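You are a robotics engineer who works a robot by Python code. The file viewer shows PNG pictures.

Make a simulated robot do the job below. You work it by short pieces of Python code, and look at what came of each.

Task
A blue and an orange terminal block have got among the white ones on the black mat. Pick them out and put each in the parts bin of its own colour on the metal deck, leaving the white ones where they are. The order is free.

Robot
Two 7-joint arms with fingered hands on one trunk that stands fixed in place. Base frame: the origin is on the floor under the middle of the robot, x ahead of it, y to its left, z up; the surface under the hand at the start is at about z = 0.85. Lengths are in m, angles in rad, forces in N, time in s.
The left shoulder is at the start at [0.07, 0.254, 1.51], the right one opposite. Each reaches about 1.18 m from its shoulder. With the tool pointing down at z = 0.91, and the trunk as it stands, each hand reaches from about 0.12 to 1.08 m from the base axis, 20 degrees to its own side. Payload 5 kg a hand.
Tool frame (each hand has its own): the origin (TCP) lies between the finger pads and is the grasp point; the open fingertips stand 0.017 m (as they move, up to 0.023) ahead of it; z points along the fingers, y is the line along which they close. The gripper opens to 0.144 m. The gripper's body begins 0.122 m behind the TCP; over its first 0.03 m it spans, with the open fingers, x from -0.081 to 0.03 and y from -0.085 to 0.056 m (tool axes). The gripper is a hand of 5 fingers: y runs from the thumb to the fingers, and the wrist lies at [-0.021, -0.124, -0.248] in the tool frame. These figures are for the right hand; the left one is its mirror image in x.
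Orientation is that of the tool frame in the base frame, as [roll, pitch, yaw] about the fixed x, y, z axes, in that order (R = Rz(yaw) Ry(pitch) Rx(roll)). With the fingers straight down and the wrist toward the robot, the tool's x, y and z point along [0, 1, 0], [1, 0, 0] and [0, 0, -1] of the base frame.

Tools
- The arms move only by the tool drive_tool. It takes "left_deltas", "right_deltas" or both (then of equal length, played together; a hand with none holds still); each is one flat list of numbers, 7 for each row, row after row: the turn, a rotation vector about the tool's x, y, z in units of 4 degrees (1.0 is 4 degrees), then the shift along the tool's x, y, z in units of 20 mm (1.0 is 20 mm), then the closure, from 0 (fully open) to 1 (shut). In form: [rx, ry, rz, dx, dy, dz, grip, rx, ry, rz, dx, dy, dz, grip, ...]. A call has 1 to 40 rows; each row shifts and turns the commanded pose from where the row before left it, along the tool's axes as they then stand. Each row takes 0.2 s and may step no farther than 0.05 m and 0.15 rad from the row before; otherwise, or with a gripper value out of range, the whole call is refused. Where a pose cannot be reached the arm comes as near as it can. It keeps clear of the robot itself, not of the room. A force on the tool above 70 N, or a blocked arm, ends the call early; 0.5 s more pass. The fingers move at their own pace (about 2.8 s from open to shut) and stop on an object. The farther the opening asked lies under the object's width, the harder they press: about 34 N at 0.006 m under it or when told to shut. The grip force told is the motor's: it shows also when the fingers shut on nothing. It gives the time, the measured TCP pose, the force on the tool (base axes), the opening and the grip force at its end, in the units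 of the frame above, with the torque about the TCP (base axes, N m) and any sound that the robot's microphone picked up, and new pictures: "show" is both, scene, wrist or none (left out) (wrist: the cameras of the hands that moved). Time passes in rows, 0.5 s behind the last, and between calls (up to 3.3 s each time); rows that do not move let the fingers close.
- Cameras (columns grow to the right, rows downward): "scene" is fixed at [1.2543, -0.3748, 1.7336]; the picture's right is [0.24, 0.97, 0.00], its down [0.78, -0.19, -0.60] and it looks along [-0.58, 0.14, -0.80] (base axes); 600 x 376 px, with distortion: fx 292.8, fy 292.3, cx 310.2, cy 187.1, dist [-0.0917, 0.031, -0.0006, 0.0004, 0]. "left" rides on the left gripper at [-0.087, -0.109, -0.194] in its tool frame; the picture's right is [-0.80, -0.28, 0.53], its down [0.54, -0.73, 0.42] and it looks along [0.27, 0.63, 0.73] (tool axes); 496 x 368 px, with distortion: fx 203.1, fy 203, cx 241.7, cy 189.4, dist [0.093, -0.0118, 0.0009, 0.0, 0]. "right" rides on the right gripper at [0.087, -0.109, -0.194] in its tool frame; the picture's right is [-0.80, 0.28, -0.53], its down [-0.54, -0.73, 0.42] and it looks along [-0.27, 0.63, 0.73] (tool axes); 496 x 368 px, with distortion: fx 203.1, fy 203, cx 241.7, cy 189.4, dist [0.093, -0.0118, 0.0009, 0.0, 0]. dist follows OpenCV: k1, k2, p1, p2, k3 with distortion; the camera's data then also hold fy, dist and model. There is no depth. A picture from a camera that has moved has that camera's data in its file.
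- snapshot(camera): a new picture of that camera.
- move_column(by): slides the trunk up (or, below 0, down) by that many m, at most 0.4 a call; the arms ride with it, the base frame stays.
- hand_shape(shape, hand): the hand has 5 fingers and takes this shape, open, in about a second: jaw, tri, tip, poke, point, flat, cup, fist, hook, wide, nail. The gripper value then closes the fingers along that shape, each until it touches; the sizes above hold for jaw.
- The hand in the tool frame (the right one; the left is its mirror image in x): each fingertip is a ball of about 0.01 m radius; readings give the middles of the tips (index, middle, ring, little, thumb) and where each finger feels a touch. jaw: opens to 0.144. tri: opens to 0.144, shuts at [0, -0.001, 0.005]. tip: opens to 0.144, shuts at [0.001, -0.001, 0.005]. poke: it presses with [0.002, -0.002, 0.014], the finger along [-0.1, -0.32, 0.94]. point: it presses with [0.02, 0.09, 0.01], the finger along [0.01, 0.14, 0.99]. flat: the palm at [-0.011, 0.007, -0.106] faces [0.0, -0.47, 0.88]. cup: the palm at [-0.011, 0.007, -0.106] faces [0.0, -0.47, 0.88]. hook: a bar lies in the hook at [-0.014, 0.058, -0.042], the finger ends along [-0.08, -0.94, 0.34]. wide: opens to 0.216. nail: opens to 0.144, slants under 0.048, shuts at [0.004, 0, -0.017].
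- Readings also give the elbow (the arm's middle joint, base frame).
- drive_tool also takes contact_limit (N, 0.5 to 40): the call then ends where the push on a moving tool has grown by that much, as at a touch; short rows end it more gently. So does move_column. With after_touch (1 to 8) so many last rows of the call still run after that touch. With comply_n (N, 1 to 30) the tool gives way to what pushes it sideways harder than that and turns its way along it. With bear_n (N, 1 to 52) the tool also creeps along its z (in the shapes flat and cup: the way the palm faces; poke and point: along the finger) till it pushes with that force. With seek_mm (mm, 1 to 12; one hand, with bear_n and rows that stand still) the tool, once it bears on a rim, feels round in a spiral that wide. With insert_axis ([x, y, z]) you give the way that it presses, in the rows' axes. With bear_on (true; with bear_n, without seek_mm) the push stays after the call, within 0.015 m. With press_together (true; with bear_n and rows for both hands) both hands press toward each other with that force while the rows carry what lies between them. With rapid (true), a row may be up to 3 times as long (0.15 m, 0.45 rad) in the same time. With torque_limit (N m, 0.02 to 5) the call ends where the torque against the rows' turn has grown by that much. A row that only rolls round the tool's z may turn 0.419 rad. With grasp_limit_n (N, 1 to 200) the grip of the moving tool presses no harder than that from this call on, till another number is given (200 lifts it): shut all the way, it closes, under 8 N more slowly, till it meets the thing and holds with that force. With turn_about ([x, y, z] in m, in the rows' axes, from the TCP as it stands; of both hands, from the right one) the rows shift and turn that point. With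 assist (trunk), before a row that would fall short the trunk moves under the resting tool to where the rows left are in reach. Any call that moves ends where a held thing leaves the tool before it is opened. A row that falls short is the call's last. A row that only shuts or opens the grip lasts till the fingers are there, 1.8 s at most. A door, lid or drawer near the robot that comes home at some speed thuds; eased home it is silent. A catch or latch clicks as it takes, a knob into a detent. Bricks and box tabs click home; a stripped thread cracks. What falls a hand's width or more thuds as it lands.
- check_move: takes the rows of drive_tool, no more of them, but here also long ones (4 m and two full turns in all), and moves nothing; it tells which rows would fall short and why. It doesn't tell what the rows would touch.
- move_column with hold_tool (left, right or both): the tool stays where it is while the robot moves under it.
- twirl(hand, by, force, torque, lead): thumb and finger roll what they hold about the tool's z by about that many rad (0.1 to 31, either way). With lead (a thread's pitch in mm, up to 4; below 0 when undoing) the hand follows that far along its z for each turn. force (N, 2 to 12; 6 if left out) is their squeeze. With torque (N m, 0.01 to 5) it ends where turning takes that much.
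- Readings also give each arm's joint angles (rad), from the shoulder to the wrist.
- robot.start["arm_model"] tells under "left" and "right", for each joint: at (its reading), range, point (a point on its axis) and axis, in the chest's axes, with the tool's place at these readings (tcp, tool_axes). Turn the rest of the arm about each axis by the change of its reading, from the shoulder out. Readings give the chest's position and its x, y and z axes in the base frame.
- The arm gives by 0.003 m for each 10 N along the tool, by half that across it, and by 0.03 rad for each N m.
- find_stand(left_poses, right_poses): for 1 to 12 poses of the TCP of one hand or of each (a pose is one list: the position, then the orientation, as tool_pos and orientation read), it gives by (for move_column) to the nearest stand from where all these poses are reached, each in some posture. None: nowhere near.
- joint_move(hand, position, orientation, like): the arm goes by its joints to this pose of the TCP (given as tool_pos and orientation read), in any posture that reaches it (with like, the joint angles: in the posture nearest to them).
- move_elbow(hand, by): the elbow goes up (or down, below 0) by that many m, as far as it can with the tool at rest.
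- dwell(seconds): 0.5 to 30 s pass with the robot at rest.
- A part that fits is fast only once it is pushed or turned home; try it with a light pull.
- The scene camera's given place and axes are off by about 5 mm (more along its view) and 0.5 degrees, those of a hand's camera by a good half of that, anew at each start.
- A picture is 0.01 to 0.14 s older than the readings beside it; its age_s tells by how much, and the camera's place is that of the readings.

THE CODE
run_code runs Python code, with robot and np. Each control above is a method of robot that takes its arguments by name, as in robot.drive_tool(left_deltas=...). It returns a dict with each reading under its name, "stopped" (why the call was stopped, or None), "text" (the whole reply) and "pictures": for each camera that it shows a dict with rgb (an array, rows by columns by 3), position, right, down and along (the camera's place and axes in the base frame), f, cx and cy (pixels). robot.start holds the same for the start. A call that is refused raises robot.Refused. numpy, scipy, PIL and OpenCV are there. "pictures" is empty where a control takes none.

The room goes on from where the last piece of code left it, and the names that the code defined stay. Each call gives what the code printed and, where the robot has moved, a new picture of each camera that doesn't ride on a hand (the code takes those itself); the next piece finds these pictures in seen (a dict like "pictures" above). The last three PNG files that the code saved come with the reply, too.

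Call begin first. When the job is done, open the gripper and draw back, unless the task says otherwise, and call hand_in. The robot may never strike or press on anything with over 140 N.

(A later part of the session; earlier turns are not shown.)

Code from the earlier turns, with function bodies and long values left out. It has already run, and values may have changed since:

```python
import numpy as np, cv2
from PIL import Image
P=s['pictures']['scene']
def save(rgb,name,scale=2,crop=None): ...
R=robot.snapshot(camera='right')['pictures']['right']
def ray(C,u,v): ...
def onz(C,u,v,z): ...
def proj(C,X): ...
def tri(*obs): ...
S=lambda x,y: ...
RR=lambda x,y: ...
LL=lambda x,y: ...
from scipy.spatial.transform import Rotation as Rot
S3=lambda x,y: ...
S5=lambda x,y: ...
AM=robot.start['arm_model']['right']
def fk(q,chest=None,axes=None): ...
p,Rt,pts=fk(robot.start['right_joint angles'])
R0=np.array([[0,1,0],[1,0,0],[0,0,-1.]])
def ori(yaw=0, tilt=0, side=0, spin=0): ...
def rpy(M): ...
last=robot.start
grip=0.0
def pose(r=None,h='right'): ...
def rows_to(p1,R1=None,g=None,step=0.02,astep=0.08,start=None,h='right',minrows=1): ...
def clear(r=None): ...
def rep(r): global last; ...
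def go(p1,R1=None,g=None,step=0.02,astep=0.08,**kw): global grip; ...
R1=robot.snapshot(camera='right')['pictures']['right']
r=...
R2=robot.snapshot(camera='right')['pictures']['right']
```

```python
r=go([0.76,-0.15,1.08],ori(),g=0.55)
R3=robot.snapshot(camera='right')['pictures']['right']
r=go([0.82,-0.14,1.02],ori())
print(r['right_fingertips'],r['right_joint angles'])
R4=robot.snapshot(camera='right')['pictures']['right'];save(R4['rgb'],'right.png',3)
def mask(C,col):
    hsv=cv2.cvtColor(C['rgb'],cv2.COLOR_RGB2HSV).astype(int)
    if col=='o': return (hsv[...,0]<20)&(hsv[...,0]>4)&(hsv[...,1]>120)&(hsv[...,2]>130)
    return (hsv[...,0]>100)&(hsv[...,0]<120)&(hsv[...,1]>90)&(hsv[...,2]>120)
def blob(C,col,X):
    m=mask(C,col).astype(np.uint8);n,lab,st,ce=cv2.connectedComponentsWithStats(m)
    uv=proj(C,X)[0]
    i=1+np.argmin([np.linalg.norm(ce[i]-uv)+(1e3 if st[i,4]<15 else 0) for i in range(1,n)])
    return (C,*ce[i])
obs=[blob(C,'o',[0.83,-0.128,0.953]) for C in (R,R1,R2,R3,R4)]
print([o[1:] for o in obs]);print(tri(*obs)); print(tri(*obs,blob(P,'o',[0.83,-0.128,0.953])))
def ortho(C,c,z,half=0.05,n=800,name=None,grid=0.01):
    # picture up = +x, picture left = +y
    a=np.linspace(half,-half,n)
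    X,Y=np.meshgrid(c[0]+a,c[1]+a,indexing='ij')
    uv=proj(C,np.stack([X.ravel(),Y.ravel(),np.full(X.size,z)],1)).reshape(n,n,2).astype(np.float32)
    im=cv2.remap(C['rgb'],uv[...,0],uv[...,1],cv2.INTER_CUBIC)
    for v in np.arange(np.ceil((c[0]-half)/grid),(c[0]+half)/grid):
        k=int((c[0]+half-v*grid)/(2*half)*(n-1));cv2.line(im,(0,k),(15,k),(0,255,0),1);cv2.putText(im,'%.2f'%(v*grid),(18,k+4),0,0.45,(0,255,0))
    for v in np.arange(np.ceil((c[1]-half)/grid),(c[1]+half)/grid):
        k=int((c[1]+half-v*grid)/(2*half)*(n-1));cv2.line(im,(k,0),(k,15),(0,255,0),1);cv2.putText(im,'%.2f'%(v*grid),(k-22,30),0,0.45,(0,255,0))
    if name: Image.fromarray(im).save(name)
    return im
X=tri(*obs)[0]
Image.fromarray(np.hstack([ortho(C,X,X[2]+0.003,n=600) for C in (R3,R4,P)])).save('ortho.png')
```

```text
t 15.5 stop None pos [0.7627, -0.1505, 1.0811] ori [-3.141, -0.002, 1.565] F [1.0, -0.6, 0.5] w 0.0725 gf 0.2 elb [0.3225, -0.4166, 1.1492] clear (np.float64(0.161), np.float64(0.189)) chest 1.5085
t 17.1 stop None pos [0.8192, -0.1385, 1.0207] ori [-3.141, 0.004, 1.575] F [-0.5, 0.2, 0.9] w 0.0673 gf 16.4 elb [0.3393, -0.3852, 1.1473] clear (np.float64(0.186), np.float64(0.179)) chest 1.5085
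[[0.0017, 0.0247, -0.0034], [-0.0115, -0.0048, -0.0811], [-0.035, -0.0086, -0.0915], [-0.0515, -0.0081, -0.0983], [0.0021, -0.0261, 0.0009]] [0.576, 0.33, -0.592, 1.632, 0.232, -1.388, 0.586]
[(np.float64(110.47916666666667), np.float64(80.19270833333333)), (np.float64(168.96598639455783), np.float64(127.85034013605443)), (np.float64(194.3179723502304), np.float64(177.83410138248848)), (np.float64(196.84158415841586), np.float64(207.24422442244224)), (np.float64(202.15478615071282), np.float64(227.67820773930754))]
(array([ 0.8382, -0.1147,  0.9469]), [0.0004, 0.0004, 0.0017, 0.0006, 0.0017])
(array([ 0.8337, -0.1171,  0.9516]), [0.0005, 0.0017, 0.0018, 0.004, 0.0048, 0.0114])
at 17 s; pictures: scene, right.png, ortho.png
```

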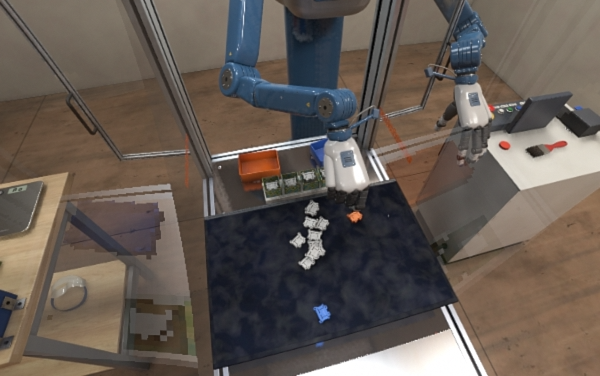

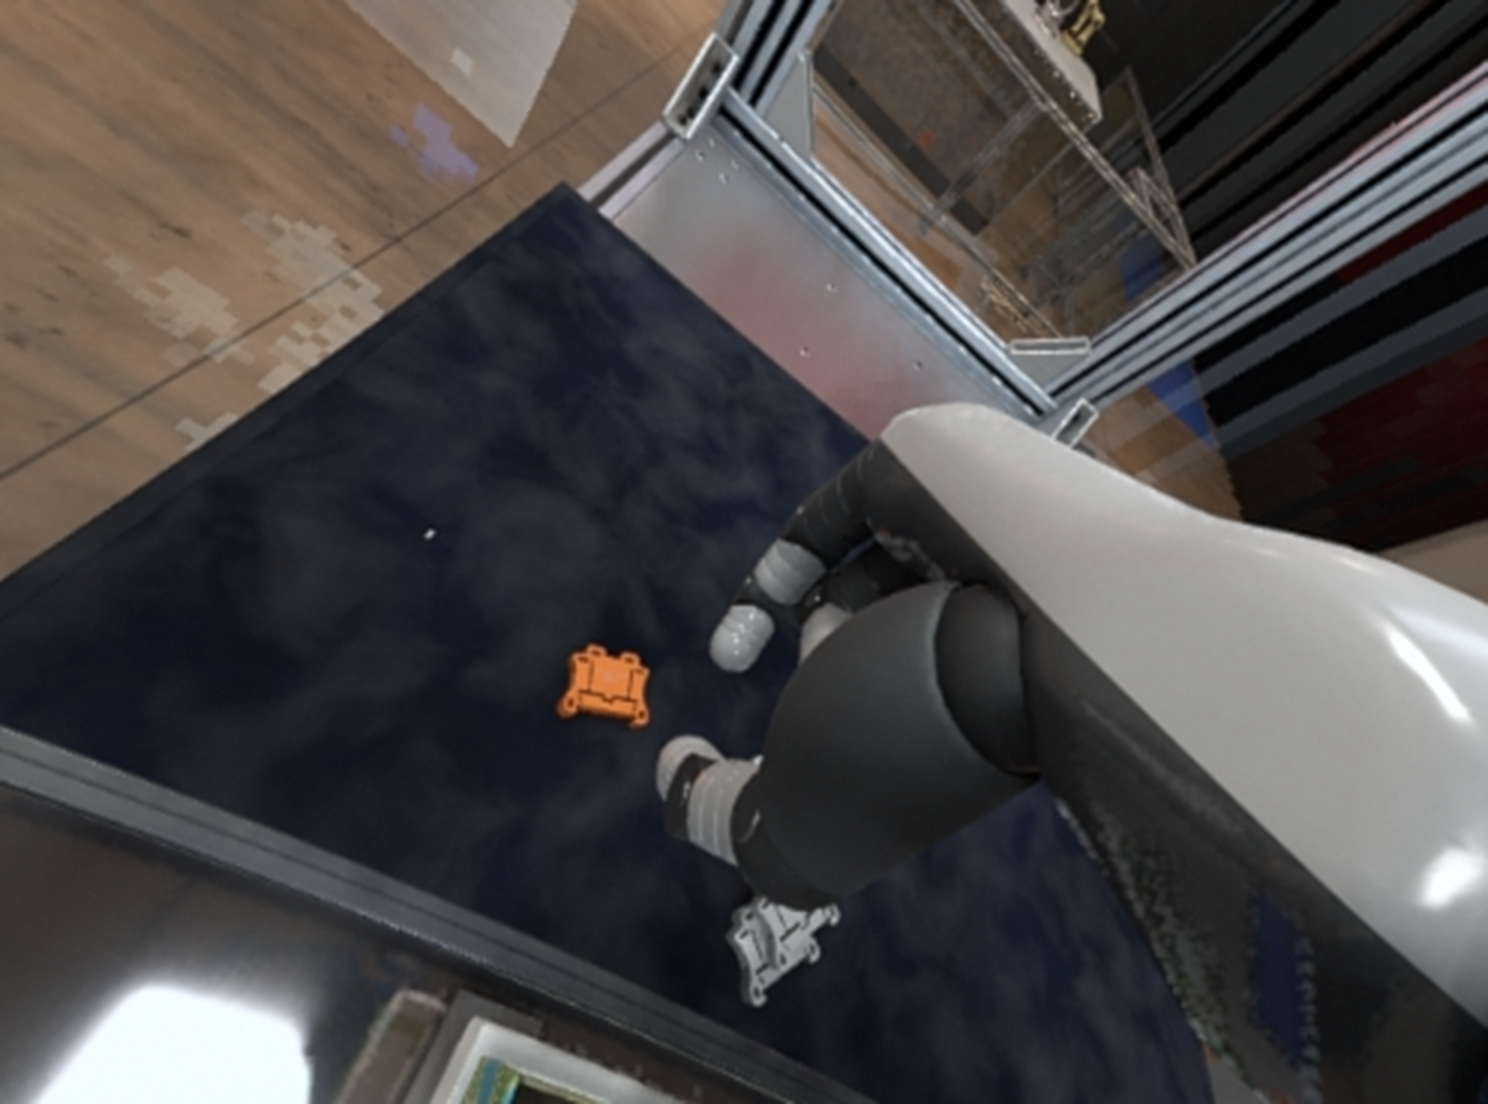

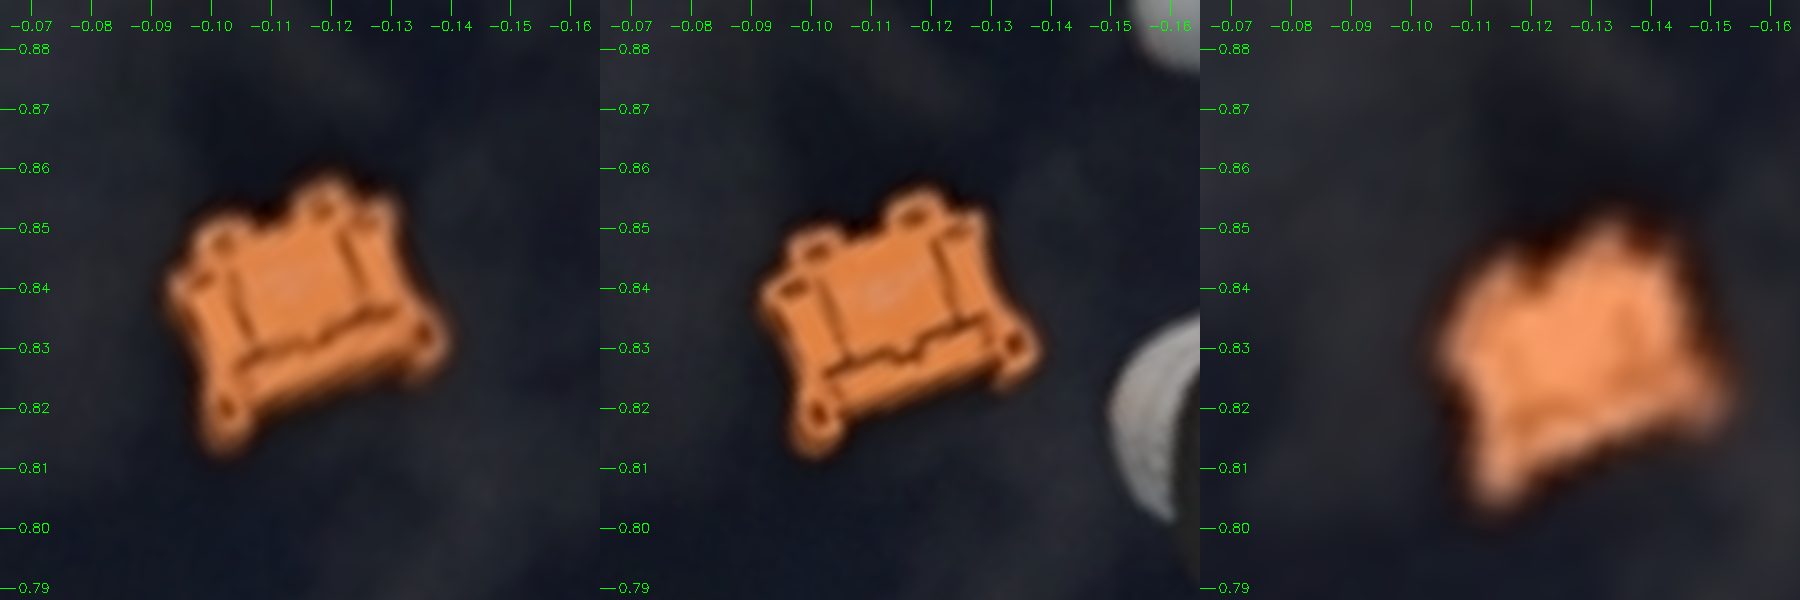

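```python
print(last['text'])
r=rep(robot.dwell(seconds=1.0));print(r['text'])
R5=robot.snapshot(camera='right')['pictures']['right']
def drawtips(C,r,name,scale=6,crop=(170,160,330,320)):
    p,M=pose(r)
    im=cv2.resize(C['rgb'][crop[1]:crop[3],crop[0]:crop[2]],None,fx=scale,fy=scale,interpolation=cv2.INTER_CUBIC)
    for t in [r['right_fingertips'][0],r['right_fingertips'][4],[0,0,0]]:
        X=p+M@np.array(t);uv=proj(C,X)[0]
        rad=0.01/np.linalg.norm(X-C['position'])*C['f']*scale
        c=tuple(int(x) for x in ((uv-np.array(crop[:2])+0.5)*scale))
        cv2.circle(im,c,int(rad) if any(t) else 3,(0,255,0),1)
    Image.fromarray(im).save(name)
drawtips(R5,r,'tips.png')
```

```text
time: 17.1
left_tool_pos: [0.7074, 0.255, 1.0494]
left_orientation: [-3.139, 0.0, 1.57]
left_wrist_force: [-0.5, 0.6, 0.1]
left_wrist_torque: [0.0, -0.02, 0.02]
left_grip_width: 0.1435
left_gripper_force: 0.1
left_shape: jaw
left_fingertips: [[-0.0084, 0.0808, 0.0048], [0.0161, 0.0826, 0.0065], [0.0398, 0.0835, -0.0004], [0.0611, 0.0793, -0.0256], [-0.0003, -0.0827, 0.003]]
left_joint angles: [0.459, 0.724, -0.618, 1.997, 0.442, -1.389, 0.747]
left_elbow: [0.2554, 0.549, 1.1975]
right_tool_pos: [0.8192, -0.1385, 1.0207]
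right_orientation: [-3.141, 0.004, 1.575]
right_wrist_force: [-0.5, 0.2, 0.9]
right_wrist_torque: [0.04, -0.04, 0.0]
right_grip_width: 0.0673
right_gripper_force: 16.4
right_shape: nail
right_fingertips: [[0.0017, 0.0247, -0.0034], [-0.0115, -0.0048, -0.0811], [-0.035, -0.0086, -0.0915], [-0.0515, -0.0081, -0.0983], [0.0021, -0.0261, 0.0009]]
right_joint angles: [0.576, 0.33, -0.592, 1.632, 0.232, -1.388, 0.586]
right_elbow: [0.3393, -0.3852, 1.1473]
right joints allow a turn about the tool's z of: [1.745, -2.618]
trunk travel left (down, up): [-0.607, 0.333]
chest position: [0.0073, 0.001, 1.5085]
chest axes: [[1.0, -0.0001, -0.0056], [0.0001, 1.0, -0.0009], [0.0056, 0.0009, 1.0]]
t 18.1 stop None pos [0.8191, -0.1387, 1.0208] ori [3.14, 0.001, 1.572] F [-0.1, -0.4, 0.2] w 0.0677 gf 16.7 elb [0.3393, -0.3852, 1.1473] clear (np.float64(0.186), np.float64(0.178)) chest 1.5085
time: 18.1
left_tool_pos: [0.7072, 0.2549, 1.0495]
left_orientation: [-3.139, 0.0, 1.57]
left_wrist_force: [0.3, 0.5, 0.0]
left_mean force: [0.24, -0.28, -0.1]
left_wrist_torque: [-0.02, -0.01, -0.04]
left_grip_width: 0.1435
left_gripper_force: 0.1
left_shape: jaw
left_fingertips: [[-0.0084, 0.0808, 0.0048], [0.0161, 0.0826, 0.0065], [0.0398, 0.0835, -0.0004], [0.0611, 0.0793, -0.0256], [-0.0003, -0.0827, 0.003]]
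left_joint angles: [0.459, 0.724, -0.618, 1.995, 0.442, -1.389, 0.747]
left_elbow: [0.2554, 0.549, 1.1975]
right_tool_pos: [0.8191, -0.1387, 1.0208]
right_orientation: [3.14, 0.001, 1.572]
right_wrist_force: [-0.1, -0.4, 0.2]
right_mean force: [0.05, 0.01, 0.05]
right_wrist_torque: [0.01, -0.03, -0.01]
right_grip_width: 0.0677
right_gripper_force: 16.7
right_shape: nail
right_fingertips: [[0.0013, 0.0259, -0.0032], [-0.0115, -0.0026, -0.0841], [-0.0344, -0.0059, -0.0935], [-0.0524, -0.008, -0.1001], [0.0015, -0.0265, 0.0006]]
right_joint angles: [0.574, 0.33, -0.592, 1.634, 0.23, -1.384, 0.586]
right_elbow: [0.3393, -0.3852, 1.1473]
trunk travel left (down, up): [-0.607, 0.333]
chest position: [0.007, 0.0009, 1.5085]
chest axes: [[1.0, 0.0, -0.0053], [0.0, 1.0, -0.0008], [0.0053, 0.0008, 1.0]]
at 18 s; pictures: scene, tips.png
```

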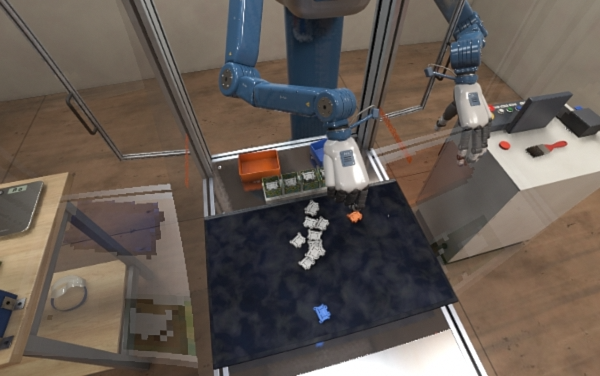

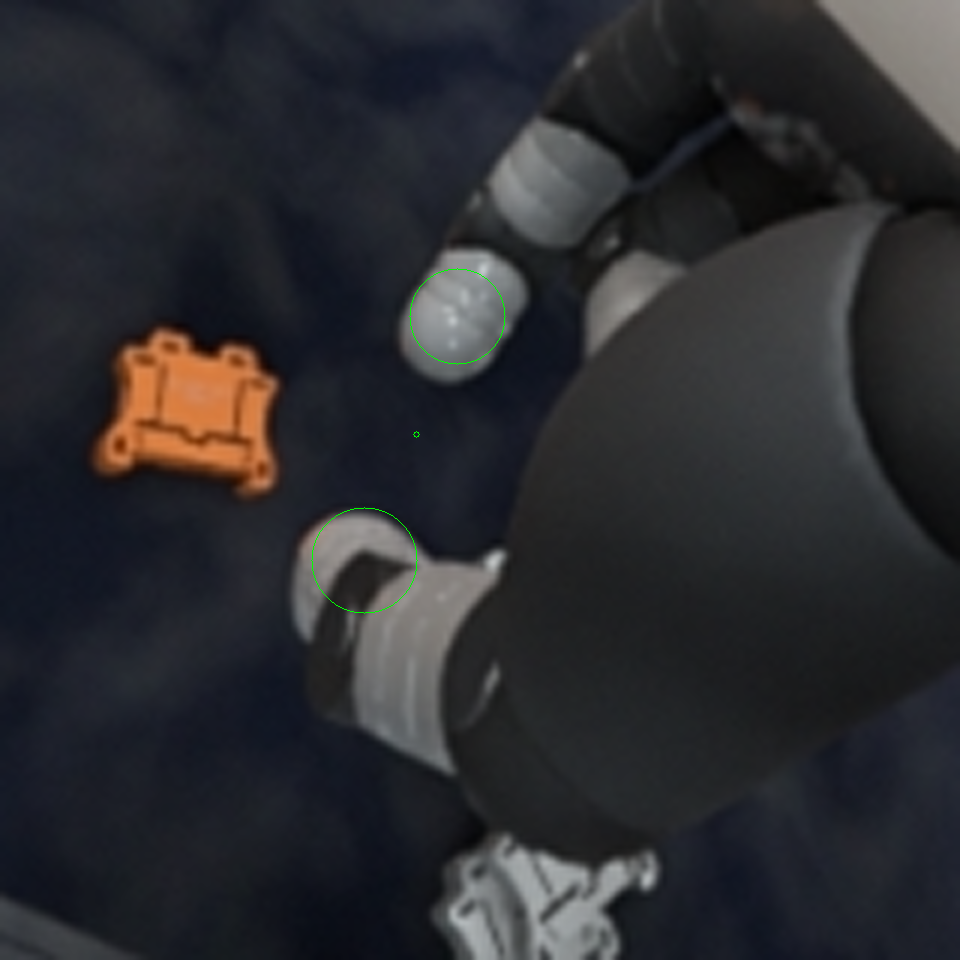

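```python
def setgrip(g,n=1,**kw):
    global grip
    grip=g
    r=robot.drive_tool(right_deltas=[0,0,0,0,0,0,g]*n,**kw)
    global last; last=r
    t=np.array(r['right_fingertips'])
    print(g,'w',r['right_grip_width'],'gf',r['right_gripper_force'],'gap',round(np.linalg.norm(t[0]-t[4])-0.02,4),t[0],t[4],t[1],'F',r['right_wrist_force'],'pos',r['right_tool_pos'],r['stopped'],[l for l in r['text'].split('\n') if 'touch' in l or 'sound' in l])
    return r
for g in (0.2,0.4,0.5,0.55,0.6,0.65,0.7,0.75,0.8):
    setgrip(g,3)
```

```text
0.2 w 0.1181 gf 0.1 gap 0.1151 [0.0002 0.0661 0.0061] [ 0.0005 -0.069   0.0049] [-0.0123 -0.0051 -0.0665] F [0.1, -1.1, -0.4] pos [0.8192, -0.1386, 1.0208] None []
0.4 w 0.0873 gf 0.1 gap 0.0865 [0.0002 0.0529 0.0055] [-0.0011 -0.0536  0.0046] [-0.0129 -0.0052 -0.0669] F [0.6, -0.6, 0.0] pos [0.8192, -0.1386, 1.0208] None []
0.5 w 0.0719 gf 0.0 gap 0.0734 [0.0003 0.0457 0.006 ] [ 0.0006 -0.0477  0.0051] [-0.0129 -0.0052 -0.0669] F [0.0, -0.6, 0.3] pos [0.8192, -0.1386, 1.0208] None []
0.55 w 0.0389 gf 0.0 gap 0.047 [ 0.001   0.0335 -0.0117] [ 0.0015 -0.0334 -0.0144] [-0.0117 -0.0055 -0.0673] F [0.1, -0.6, -0.6] pos [0.8192, -0.1386, 1.0208] None []
0.6 w 0.0578 gf 0.0 gap 0.0587 [ 0.0006  0.0389 -0.0072] [ 0.0003 -0.0398 -0.0087] [-0.0117 -0.0055 -0.0673] F [0.2, 0.4, 0.1] pos [0.8192, -0.1386, 1.0208] None []
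0.65 w 0.0502 gf 0.1 gap 0.0514 [ 0.0015  0.0356 -0.0142] [ 0.0005 -0.0358 -0.0158] [-0.0117 -0.0055 -0.0673] F [-0.7, -0.2, 0.8] pos [0.8192, -0.1386, 1.0208] None []
0.7 w 0.0423 gf 0.0 gap 0.0449 [ 0.0015  0.0318 -0.0159] [ 0.0014 -0.0331 -0.0176] [-0.0128 -0.0052 -0.0671] F [-0.1, -0.5, -1.1] pos [0.8192, -0.1386, 1.0208] None []
0.75 w 0.0344 gf 0.0 gap 0.0376 [ 0.0029  0.0274 -0.0154] [ 0.002  -0.0301 -0.0177] [-0.0128 -0.0052 -0.0671] F [1.0, 0.5, -0.8] pos [0.8192, -0.1386, 1.0208] None []
0.8 w 0.0259 gf 0.0 gap 0.0296 [ 0.0027  0.0253 -0.0159] [ 0.0033 -0.0243 -0.017 ] [-0.013  -0.0061 -0.0672] F [0.8, -0.4, -0.9] pos [0.8192, -0.1386, 1.0208] None []
at 30 s; pictures: scene
```

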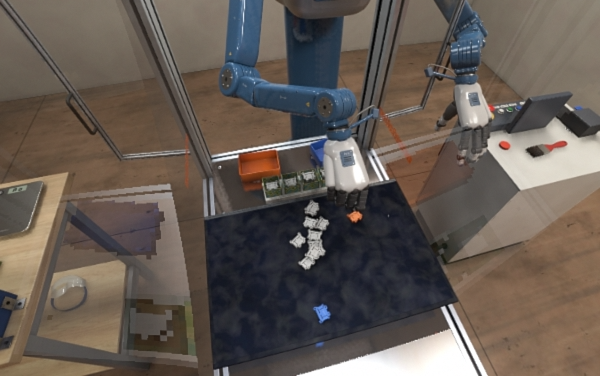

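```python
setgrip(0.7,3)
r=go([0.836,-0.114,1.01],ori(21),step=0.01,astep=0.05)
R6=robot.snapshot(camera='right')['pictures']['right']
r=go([0.836,-0.114,0.975],ori(21),step=0.01,contact_limit=3)
r=rep(robot.dwell(seconds=0.5))
R7=robot.snapshot(camera='right')['pictures']['right']
drawtips(R7,r,'tips.png')
obs=[blob(C,'o',[0.836,-0.115,0.95]) for C in (R,R1,R2,R3,R5,R6,R7)]
print(tri(*obs))
X=tri(*obs)[0]
Image.fromarray(np.hstack([ortho(C,X,0.950,n=600) for C in (R5,R6,R7)])).save('ortho.png')
print(r['right_fingertips'])
```

```text
0.7 w 0.0408 gf 0.1 gap 0.0453 [ 0.0019  0.0319 -0.0161] [ 0.0024 -0.0334 -0.0172] [-0.0134 -0.0058 -0.0666] F [-0.4, -0.6, -0.9] pos [0.8192, -0.1386, 1.0208] None []
t 33.7 stop None pos [0.8356, -0.1161, 1.009] ori [-3.141, 0.002, 1.933] F [-0.5, 0.2, 0.5] w 0.0408 gf 0.1 elb [0.3562, -0.3984, 1.1706] clear (np.float64(0.172), np.float64(0.156)) chest 1.5085
t 35.6 stop None pos [0.8359, -0.1122, 0.9756] ori [-3.141, 0.003, 1.943] F [0.4, 0.1, 0.9] w 0.0408 gf 0.1 elb [0.3518, -0.3927, 1.1593] clear (np.float64(0.176), np.float64(0.152)) chest 1.5086
t 36.2 stop None pos [0.8358, -0.112, 0.9756] ori [-3.141, 0.003, 1.943] F [0.0, -0.9, 0.4] w 0.0408 gf 0.0 elb [0.3518, -0.3927, 1.1593] clear (np.float64(0.176), np.float64(0.152)) chest 1.5086
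(array([ 0.831 , -0.1091,  0.9713]), [0.0182, 0.0146, 0.0099, 0.0056, 0.0061, 0.0067, 0.0571])
[[0.0019, 0.0319, -0.0161], [-0.0134, -0.0058, -0.0666], [-0.0347, -0.0103, -0.0786], [-0.0523, -0.0102, -0.0883], [0.0024, -0.0334, -0.0172]]
at 36 s; pictures: scene, tips.png, ortho.png
```

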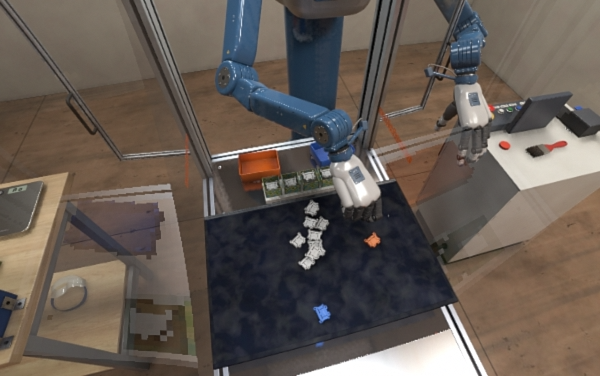

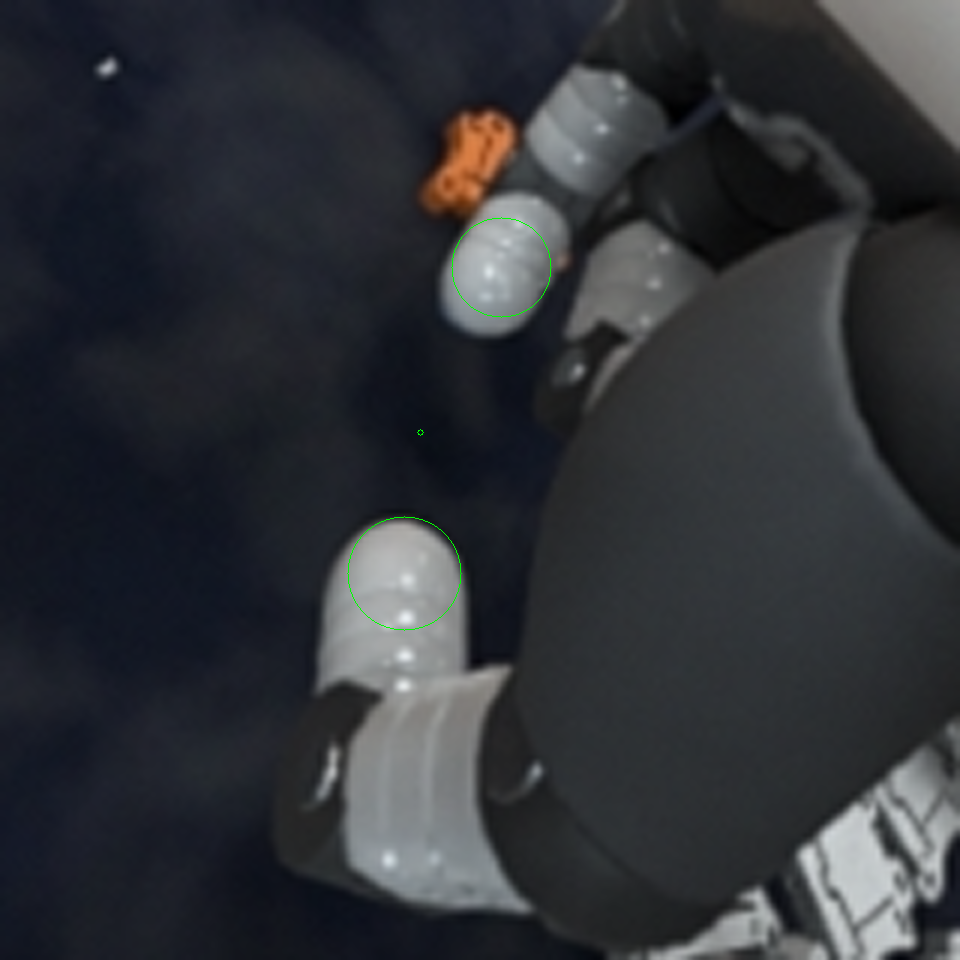

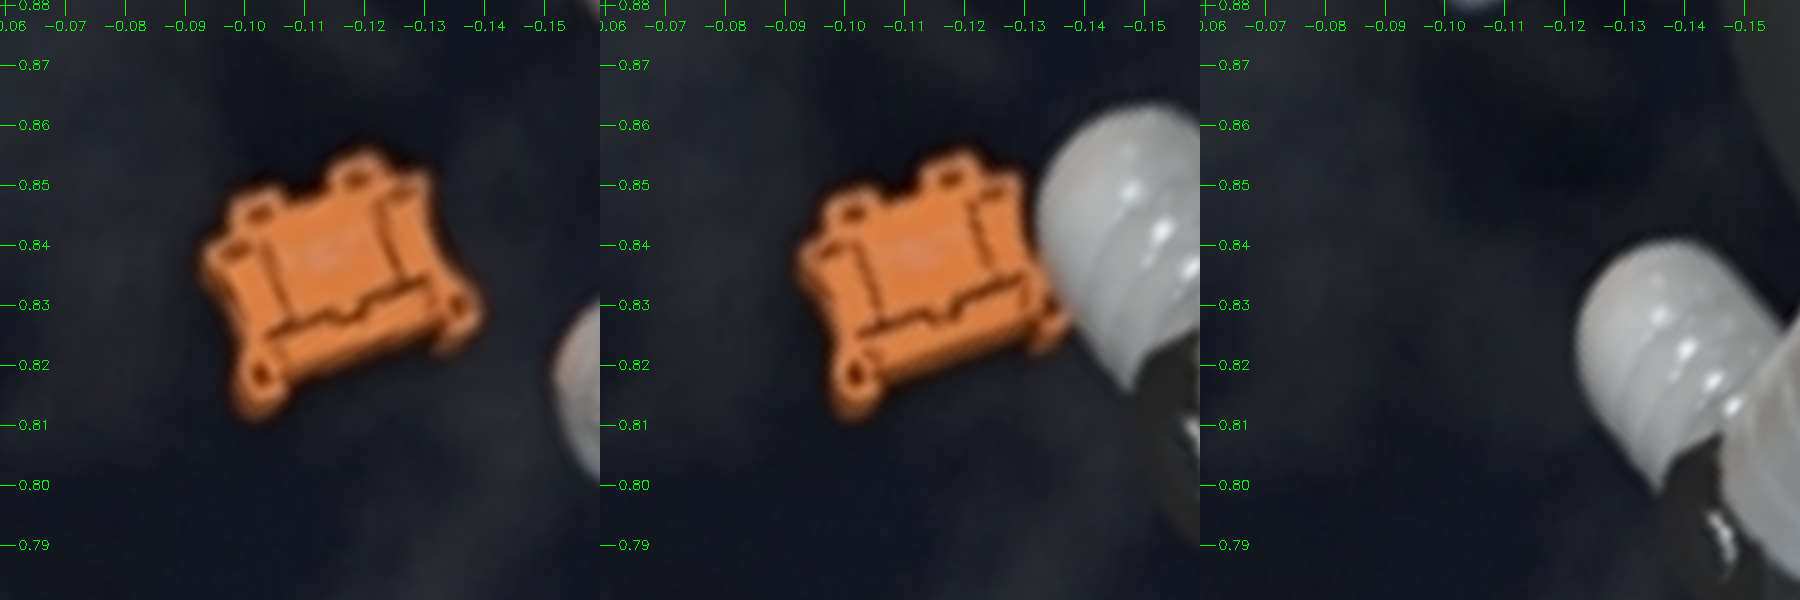

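```python
print(last['text'])
r=go([0.836,-0.114,1.04],ori(21),step=0.01)
r=go([0.84,-0.14,1.05],ori(0),step=0.01,astep=0.05)
R8=robot.snapshot(camera='right')['pictures']['right'];save(R8['rgb'],'right.png',3)
P2=robot.snapshot(camera='scene')['pictures']['scene']
Image.fromarray(np.hstack([ortho(C,[0.93,-0.24],0.95,half=0.22,n=800,grid=0.05) for C in (P,P2)])).save('ortho.png')
```

```text
time: 36.2
left_tool_pos: [0.7073, 0.2549, 1.0494]
left_orientation: [-3.139, 0.0, 1.57]
left_wrist_force: [0.4, 0.1, 0.2]
left_mean force: [0.31, 0.01, 0.26]
left_wrist_torque: [-0.02, 0.01, -0.02]
left_grip_width: 0.1435
left_gripper_force: 0.1
left_shape: jaw
left_fingertips: [[-0.0084, 0.0808, 0.0048], [0.0161, 0.0826, 0.0065], [0.0398, 0.0835, -0.0004], [0.0611, 0.0793, -0.0256], [-0.0003, -0.0827, 0.003]]
left_joint angles: [0.459, 0.724, -0.618, 1.995, 0.442, -1.389, 0.747]
left_elbow: [0.2554, 0.549, 1.1975]
right_tool_pos: [0.8358, -0.112, 0.9756]
right_orientation: [-3.141, 0.003, 1.943]
right_wrist_force: [0.0, -0.9, 0.4]
right_mean force: [0.02, -0.11, -0.48]
right_wrist_torque: [-0.04, 0.03, 0.0]
right_grip_width: 0.0408
right_gripper_force: 0.0
right_shape: nail
right_fingertips: [[0.0019, 0.0319, -0.0161], [-0.0134, -0.0058, -0.0666], [-0.0347, -0.0103, -0.0786], [-0.0523, -0.0102, -0.0883], [0.0024, -0.0334, -0.0172]]
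right_joint angles: [0.618, 0.353, -0.654, 1.478, 0.49, -1.154, 0.225]
right_elbow: [0.3518, -0.3927, 1.1593]
trunk travel left (down, up): [-0.607, 0.333]
chest position: [0.0072, 0.0008, 1.5086]
chest axes: [[1.0, 0.0, -0.0055], [0.0, 1.0, -0.0008], [0.0055, 0.0008, 1.0]]
t 38.0 stop None pos [0.8373, -0.1141, 1.0413] ori [3.137, -0.006, 1.94] F [-0.9, -0.4, -0.3] w 0.0408 gf 0.1 elb [0.3648, -0.4034, 1.1775] clear (np.float64(0.169), np.float64(0.153)) chest 1.5086
t 40.0 stop None pos [0.8387, -0.1414, 1.048] ori [3.141, -0.001, 1.571] F [0.1, -0.3, -0.1] w 0.0408 gf 0.1 elb [0.3596, -0.3878, 1.1671] clear (np.float64(0.186), np.float64(0.18)) chest 1.5086
at 40 s; pictures: scene, right.png, ortho.png
```

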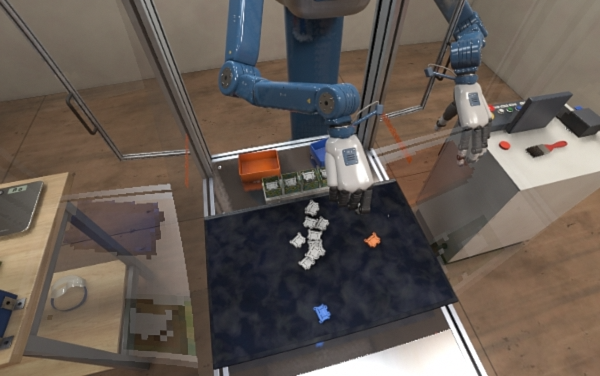

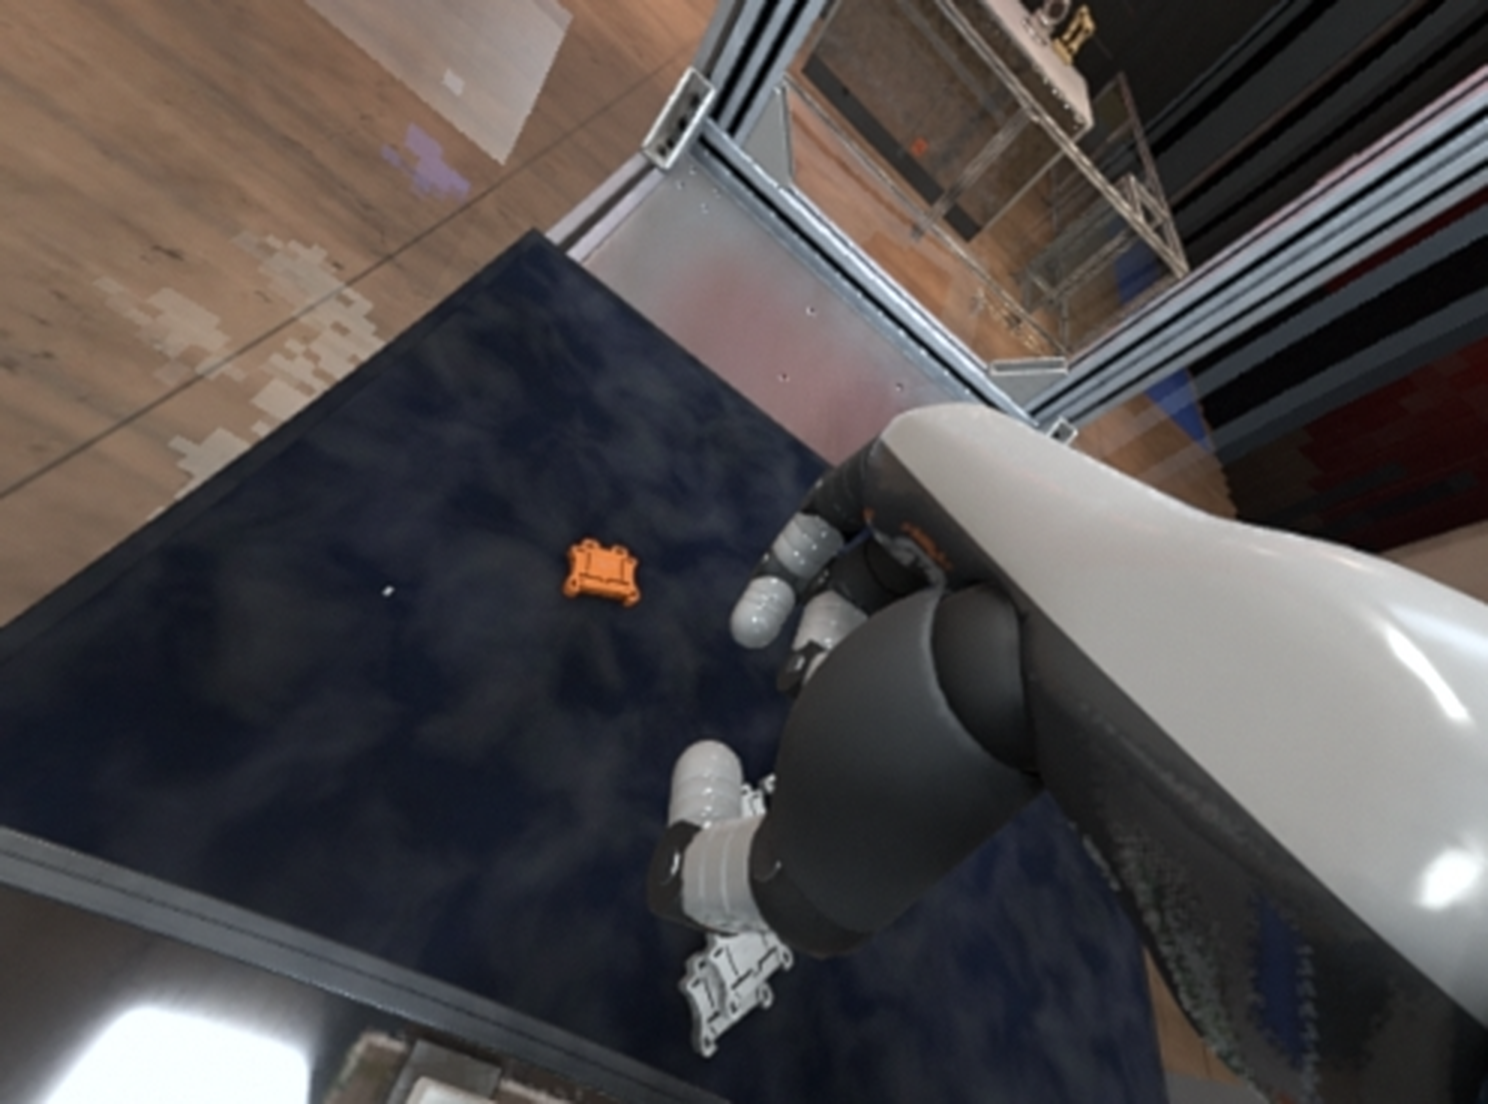

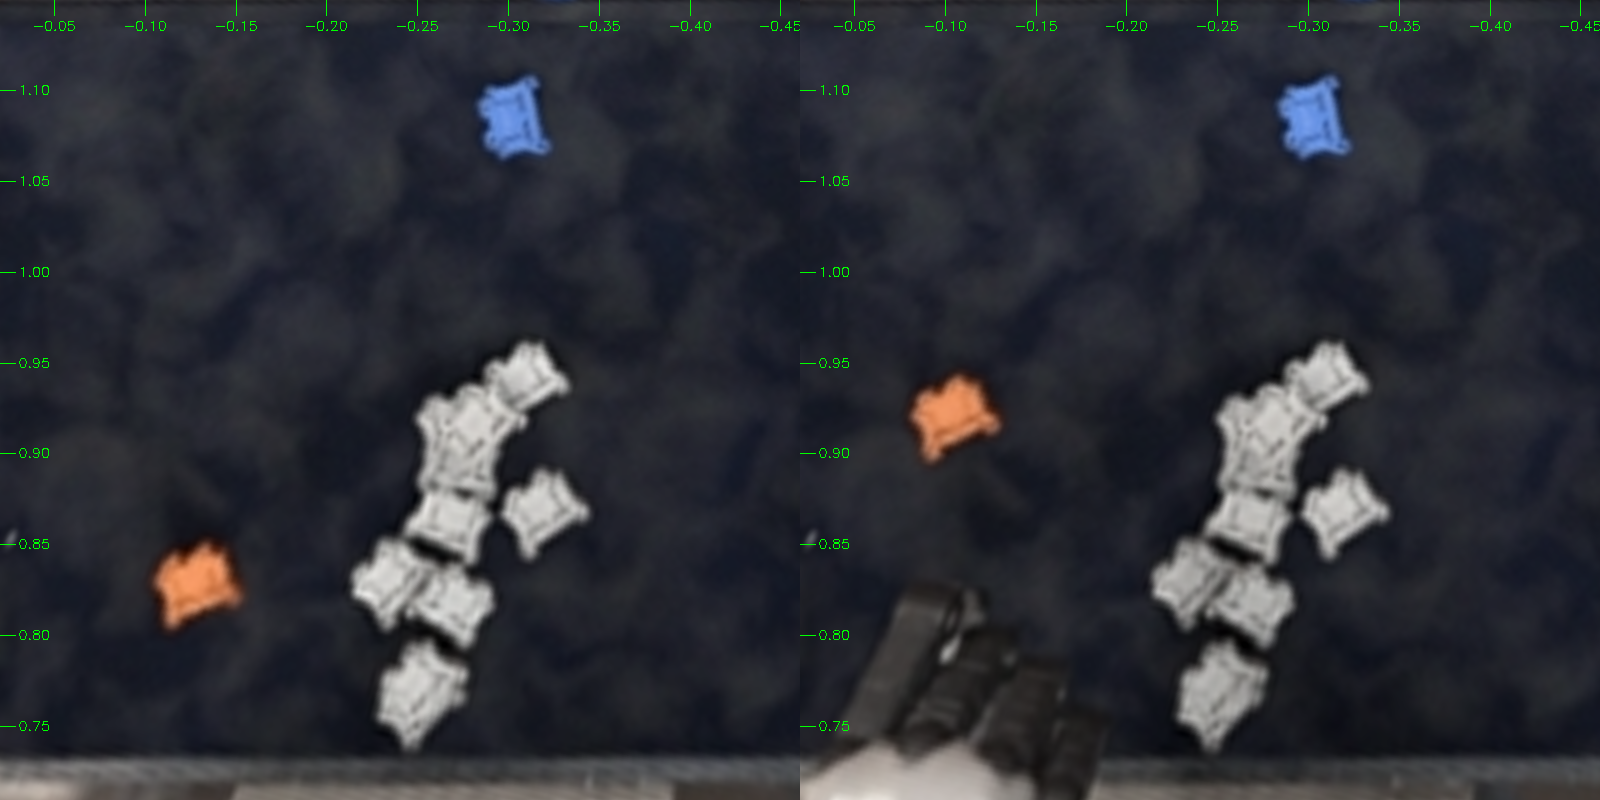

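```python
Xo=onz(*blob(R8,'o',[0.93,-0.093,0.948]),0.948);print(Xo)
r=go([0.91,-0.11,1.02],ori(25),step=0.01,astep=0.05)
r=rep(robot.dwell(seconds=0.5))
R9=robot.snapshot(camera='right')['pictures']['right']
print(tri(blob(R8,'o',Xo),blob(R9,'o',Xo)),onz(*blob(R9,'o',Xo),0.948))
Image.fromarray(np.hstack([ortho(C,Xo,0.950,n=700) for C in (R8,R9)])).save('ortho.png')
```

```text
[ 0.92596194 -0.0910101   0.948     ]
t 42.2 stop None pos [0.9102, -0.1119, 1.0198] ori [-3.14, 0.006, 2.007] F [0.9, -0.2, -0.2] w 0.0408 gf 0.0 elb [0.4111, -0.3651, 1.2073] clear (np.float64(0.206), np.float64(0.152)) chest 1.5091
t 42.7 stop None pos [0.9103, -0.1119, 1.0196] ori [-3.14, 0.003, 2.005] F [0.7, 0.2, 0.0] w 0.0408 gf 0.1 elb [0.4111, -0.3651, 1.2073] clear (np.float64(0.206), np.float64(0.151)) chest 1.5091
(array([ 0.9397, -0.0927,  0.9288]), [0.001, 0.001]) [ 0.92918203 -0.09100544  0.948     ]
at 43 s; pictures: scene, ortho.png
```

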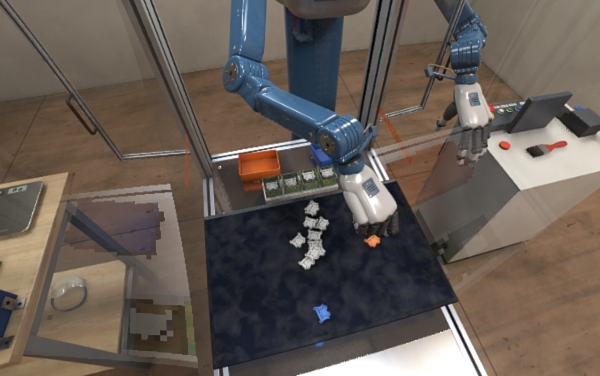

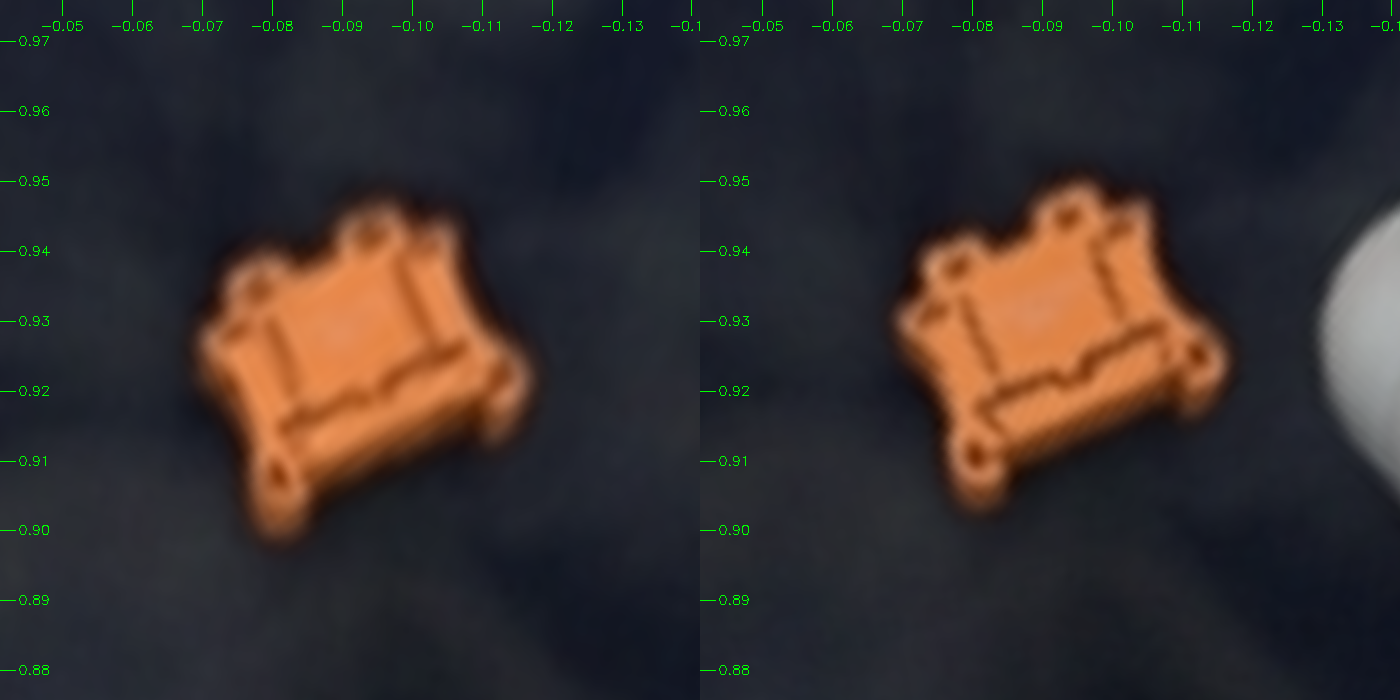

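```python
r=go([0.931,-0.092,1.0],ori(25),step=0.008)
r=go([0.931,-0.092,0.962],ori(25),step=0.005,contact_limit=2.5)
r=rep(robot.dwell(seconds=0.5))
R10=robot.snapshot(camera='right')['pictures']['right']
drawtips(R10,r,'tips.png')
ortho(R10,Xo,0.950,n=700,name='ortho.png');
```

```text
t 44.5 stop None pos [0.9302, -0.091, 1.0004] ori [-3.14, 0.003, 2.005] F [0.0, 0.0, 0.1] w 0.0408 gf 0.0 elb [0.4241, -0.3385, 1.2147] clear (np.float64(0.234), np.float64(0.13)) chest 1.5091
t 46.6 stop None pos [0.9317, -0.0921, 0.963] ori [-3.14, 0.003, 2.005] F [0.4, -0.3, 0.0] w 0.0408 gf 0.0 elb [0.4206, -0.3288, 1.2077] clear (np.float64(0.242), np.float64(0.132)) chest 1.5091
t 47.1 stop None pos [0.9318, -0.0918, 0.9629] ori [-3.14, 0.003, 2.005] F [-0.1, -0.5, 0.5] w 0.0408 gf 0.1 elb [0.4206, -0.3288, 1.2077] clear (np.float64(0.242), np.float64(0.132)) chest 1.5091
at 47 s; pictures: scene, tips.png, ortho.png
```

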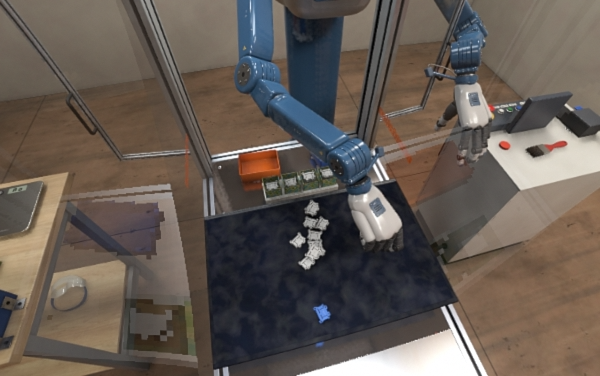

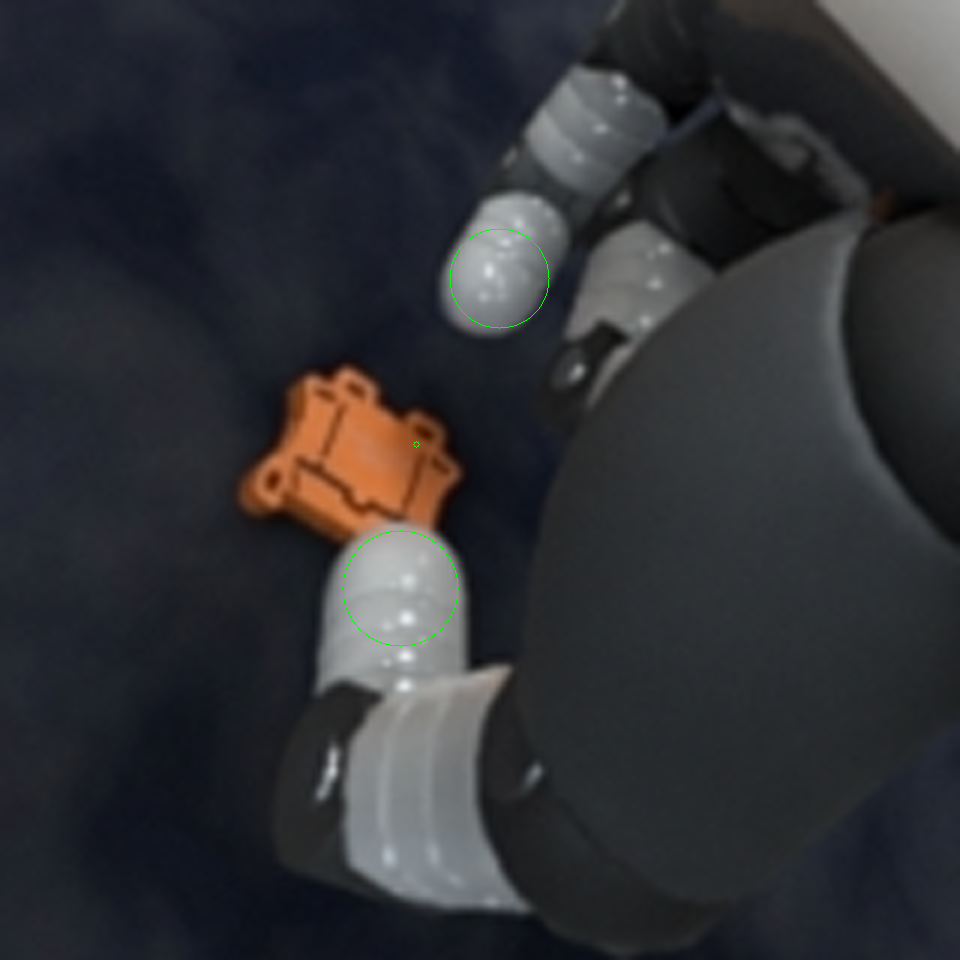

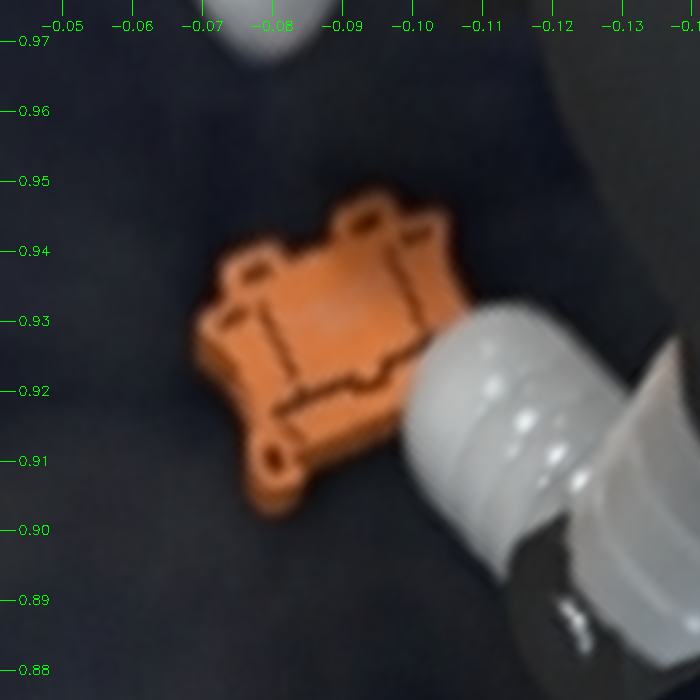

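```python
r=go([0.931,-0.0925,0.925],ori(25),step=0.002,contact_limit=2.5)
r=rep(robot.dwell(seconds=0.5));print(r['right_mean force'],r['right_fingertips'])
R11=robot.snapshot(camera='right')['pictures']['right']
drawtips(R11,r,'tips.png')
```

```text
t 50.8 stop stopped in row 16 (right hand): the force on the tool changed by as much as was asked; the commanded pose now lies on the row's line, as far along as the tool got pos [0.9314, -0.0921, 0.9354] ori [3.138, -0.003, 2.015] F [0.5, 0.8, 1.1] w 0.0406 gf 0.0 elb [0.4185, -0.327, 1.2035] clear (np.float64(0.245), np.float64(0.13)) chest 1.5107
    right_touch: [[0.0078, 0.026, -0.005], -, -, -, -]
t 51.3 stop None pos [0.9296, -0.0913, 0.9367] ori [3.138, -0.001, 2.015] F [-0.6, 0.2, 0.4] w 0.0416 gf 0.0 elb [0.42, -0.3281, 1.2041] clear (np.float64(0.245), np.float64(0.131)) chest 1.5107
    right_touch: [[0.007, 0.0264, -0.0046], -, -, -, -]
[-0.07, 0.12, 1.5] [[0.0018, 0.0321, -0.0161], [-0.0134, -0.0058, -0.0666], [-0.0347, -0.0103, -0.0786], [-0.0523, -0.0102, -0.0883], [0.0024, -0.0334, -0.0172]]
at 51 s; pictures: scene, tips.png
```

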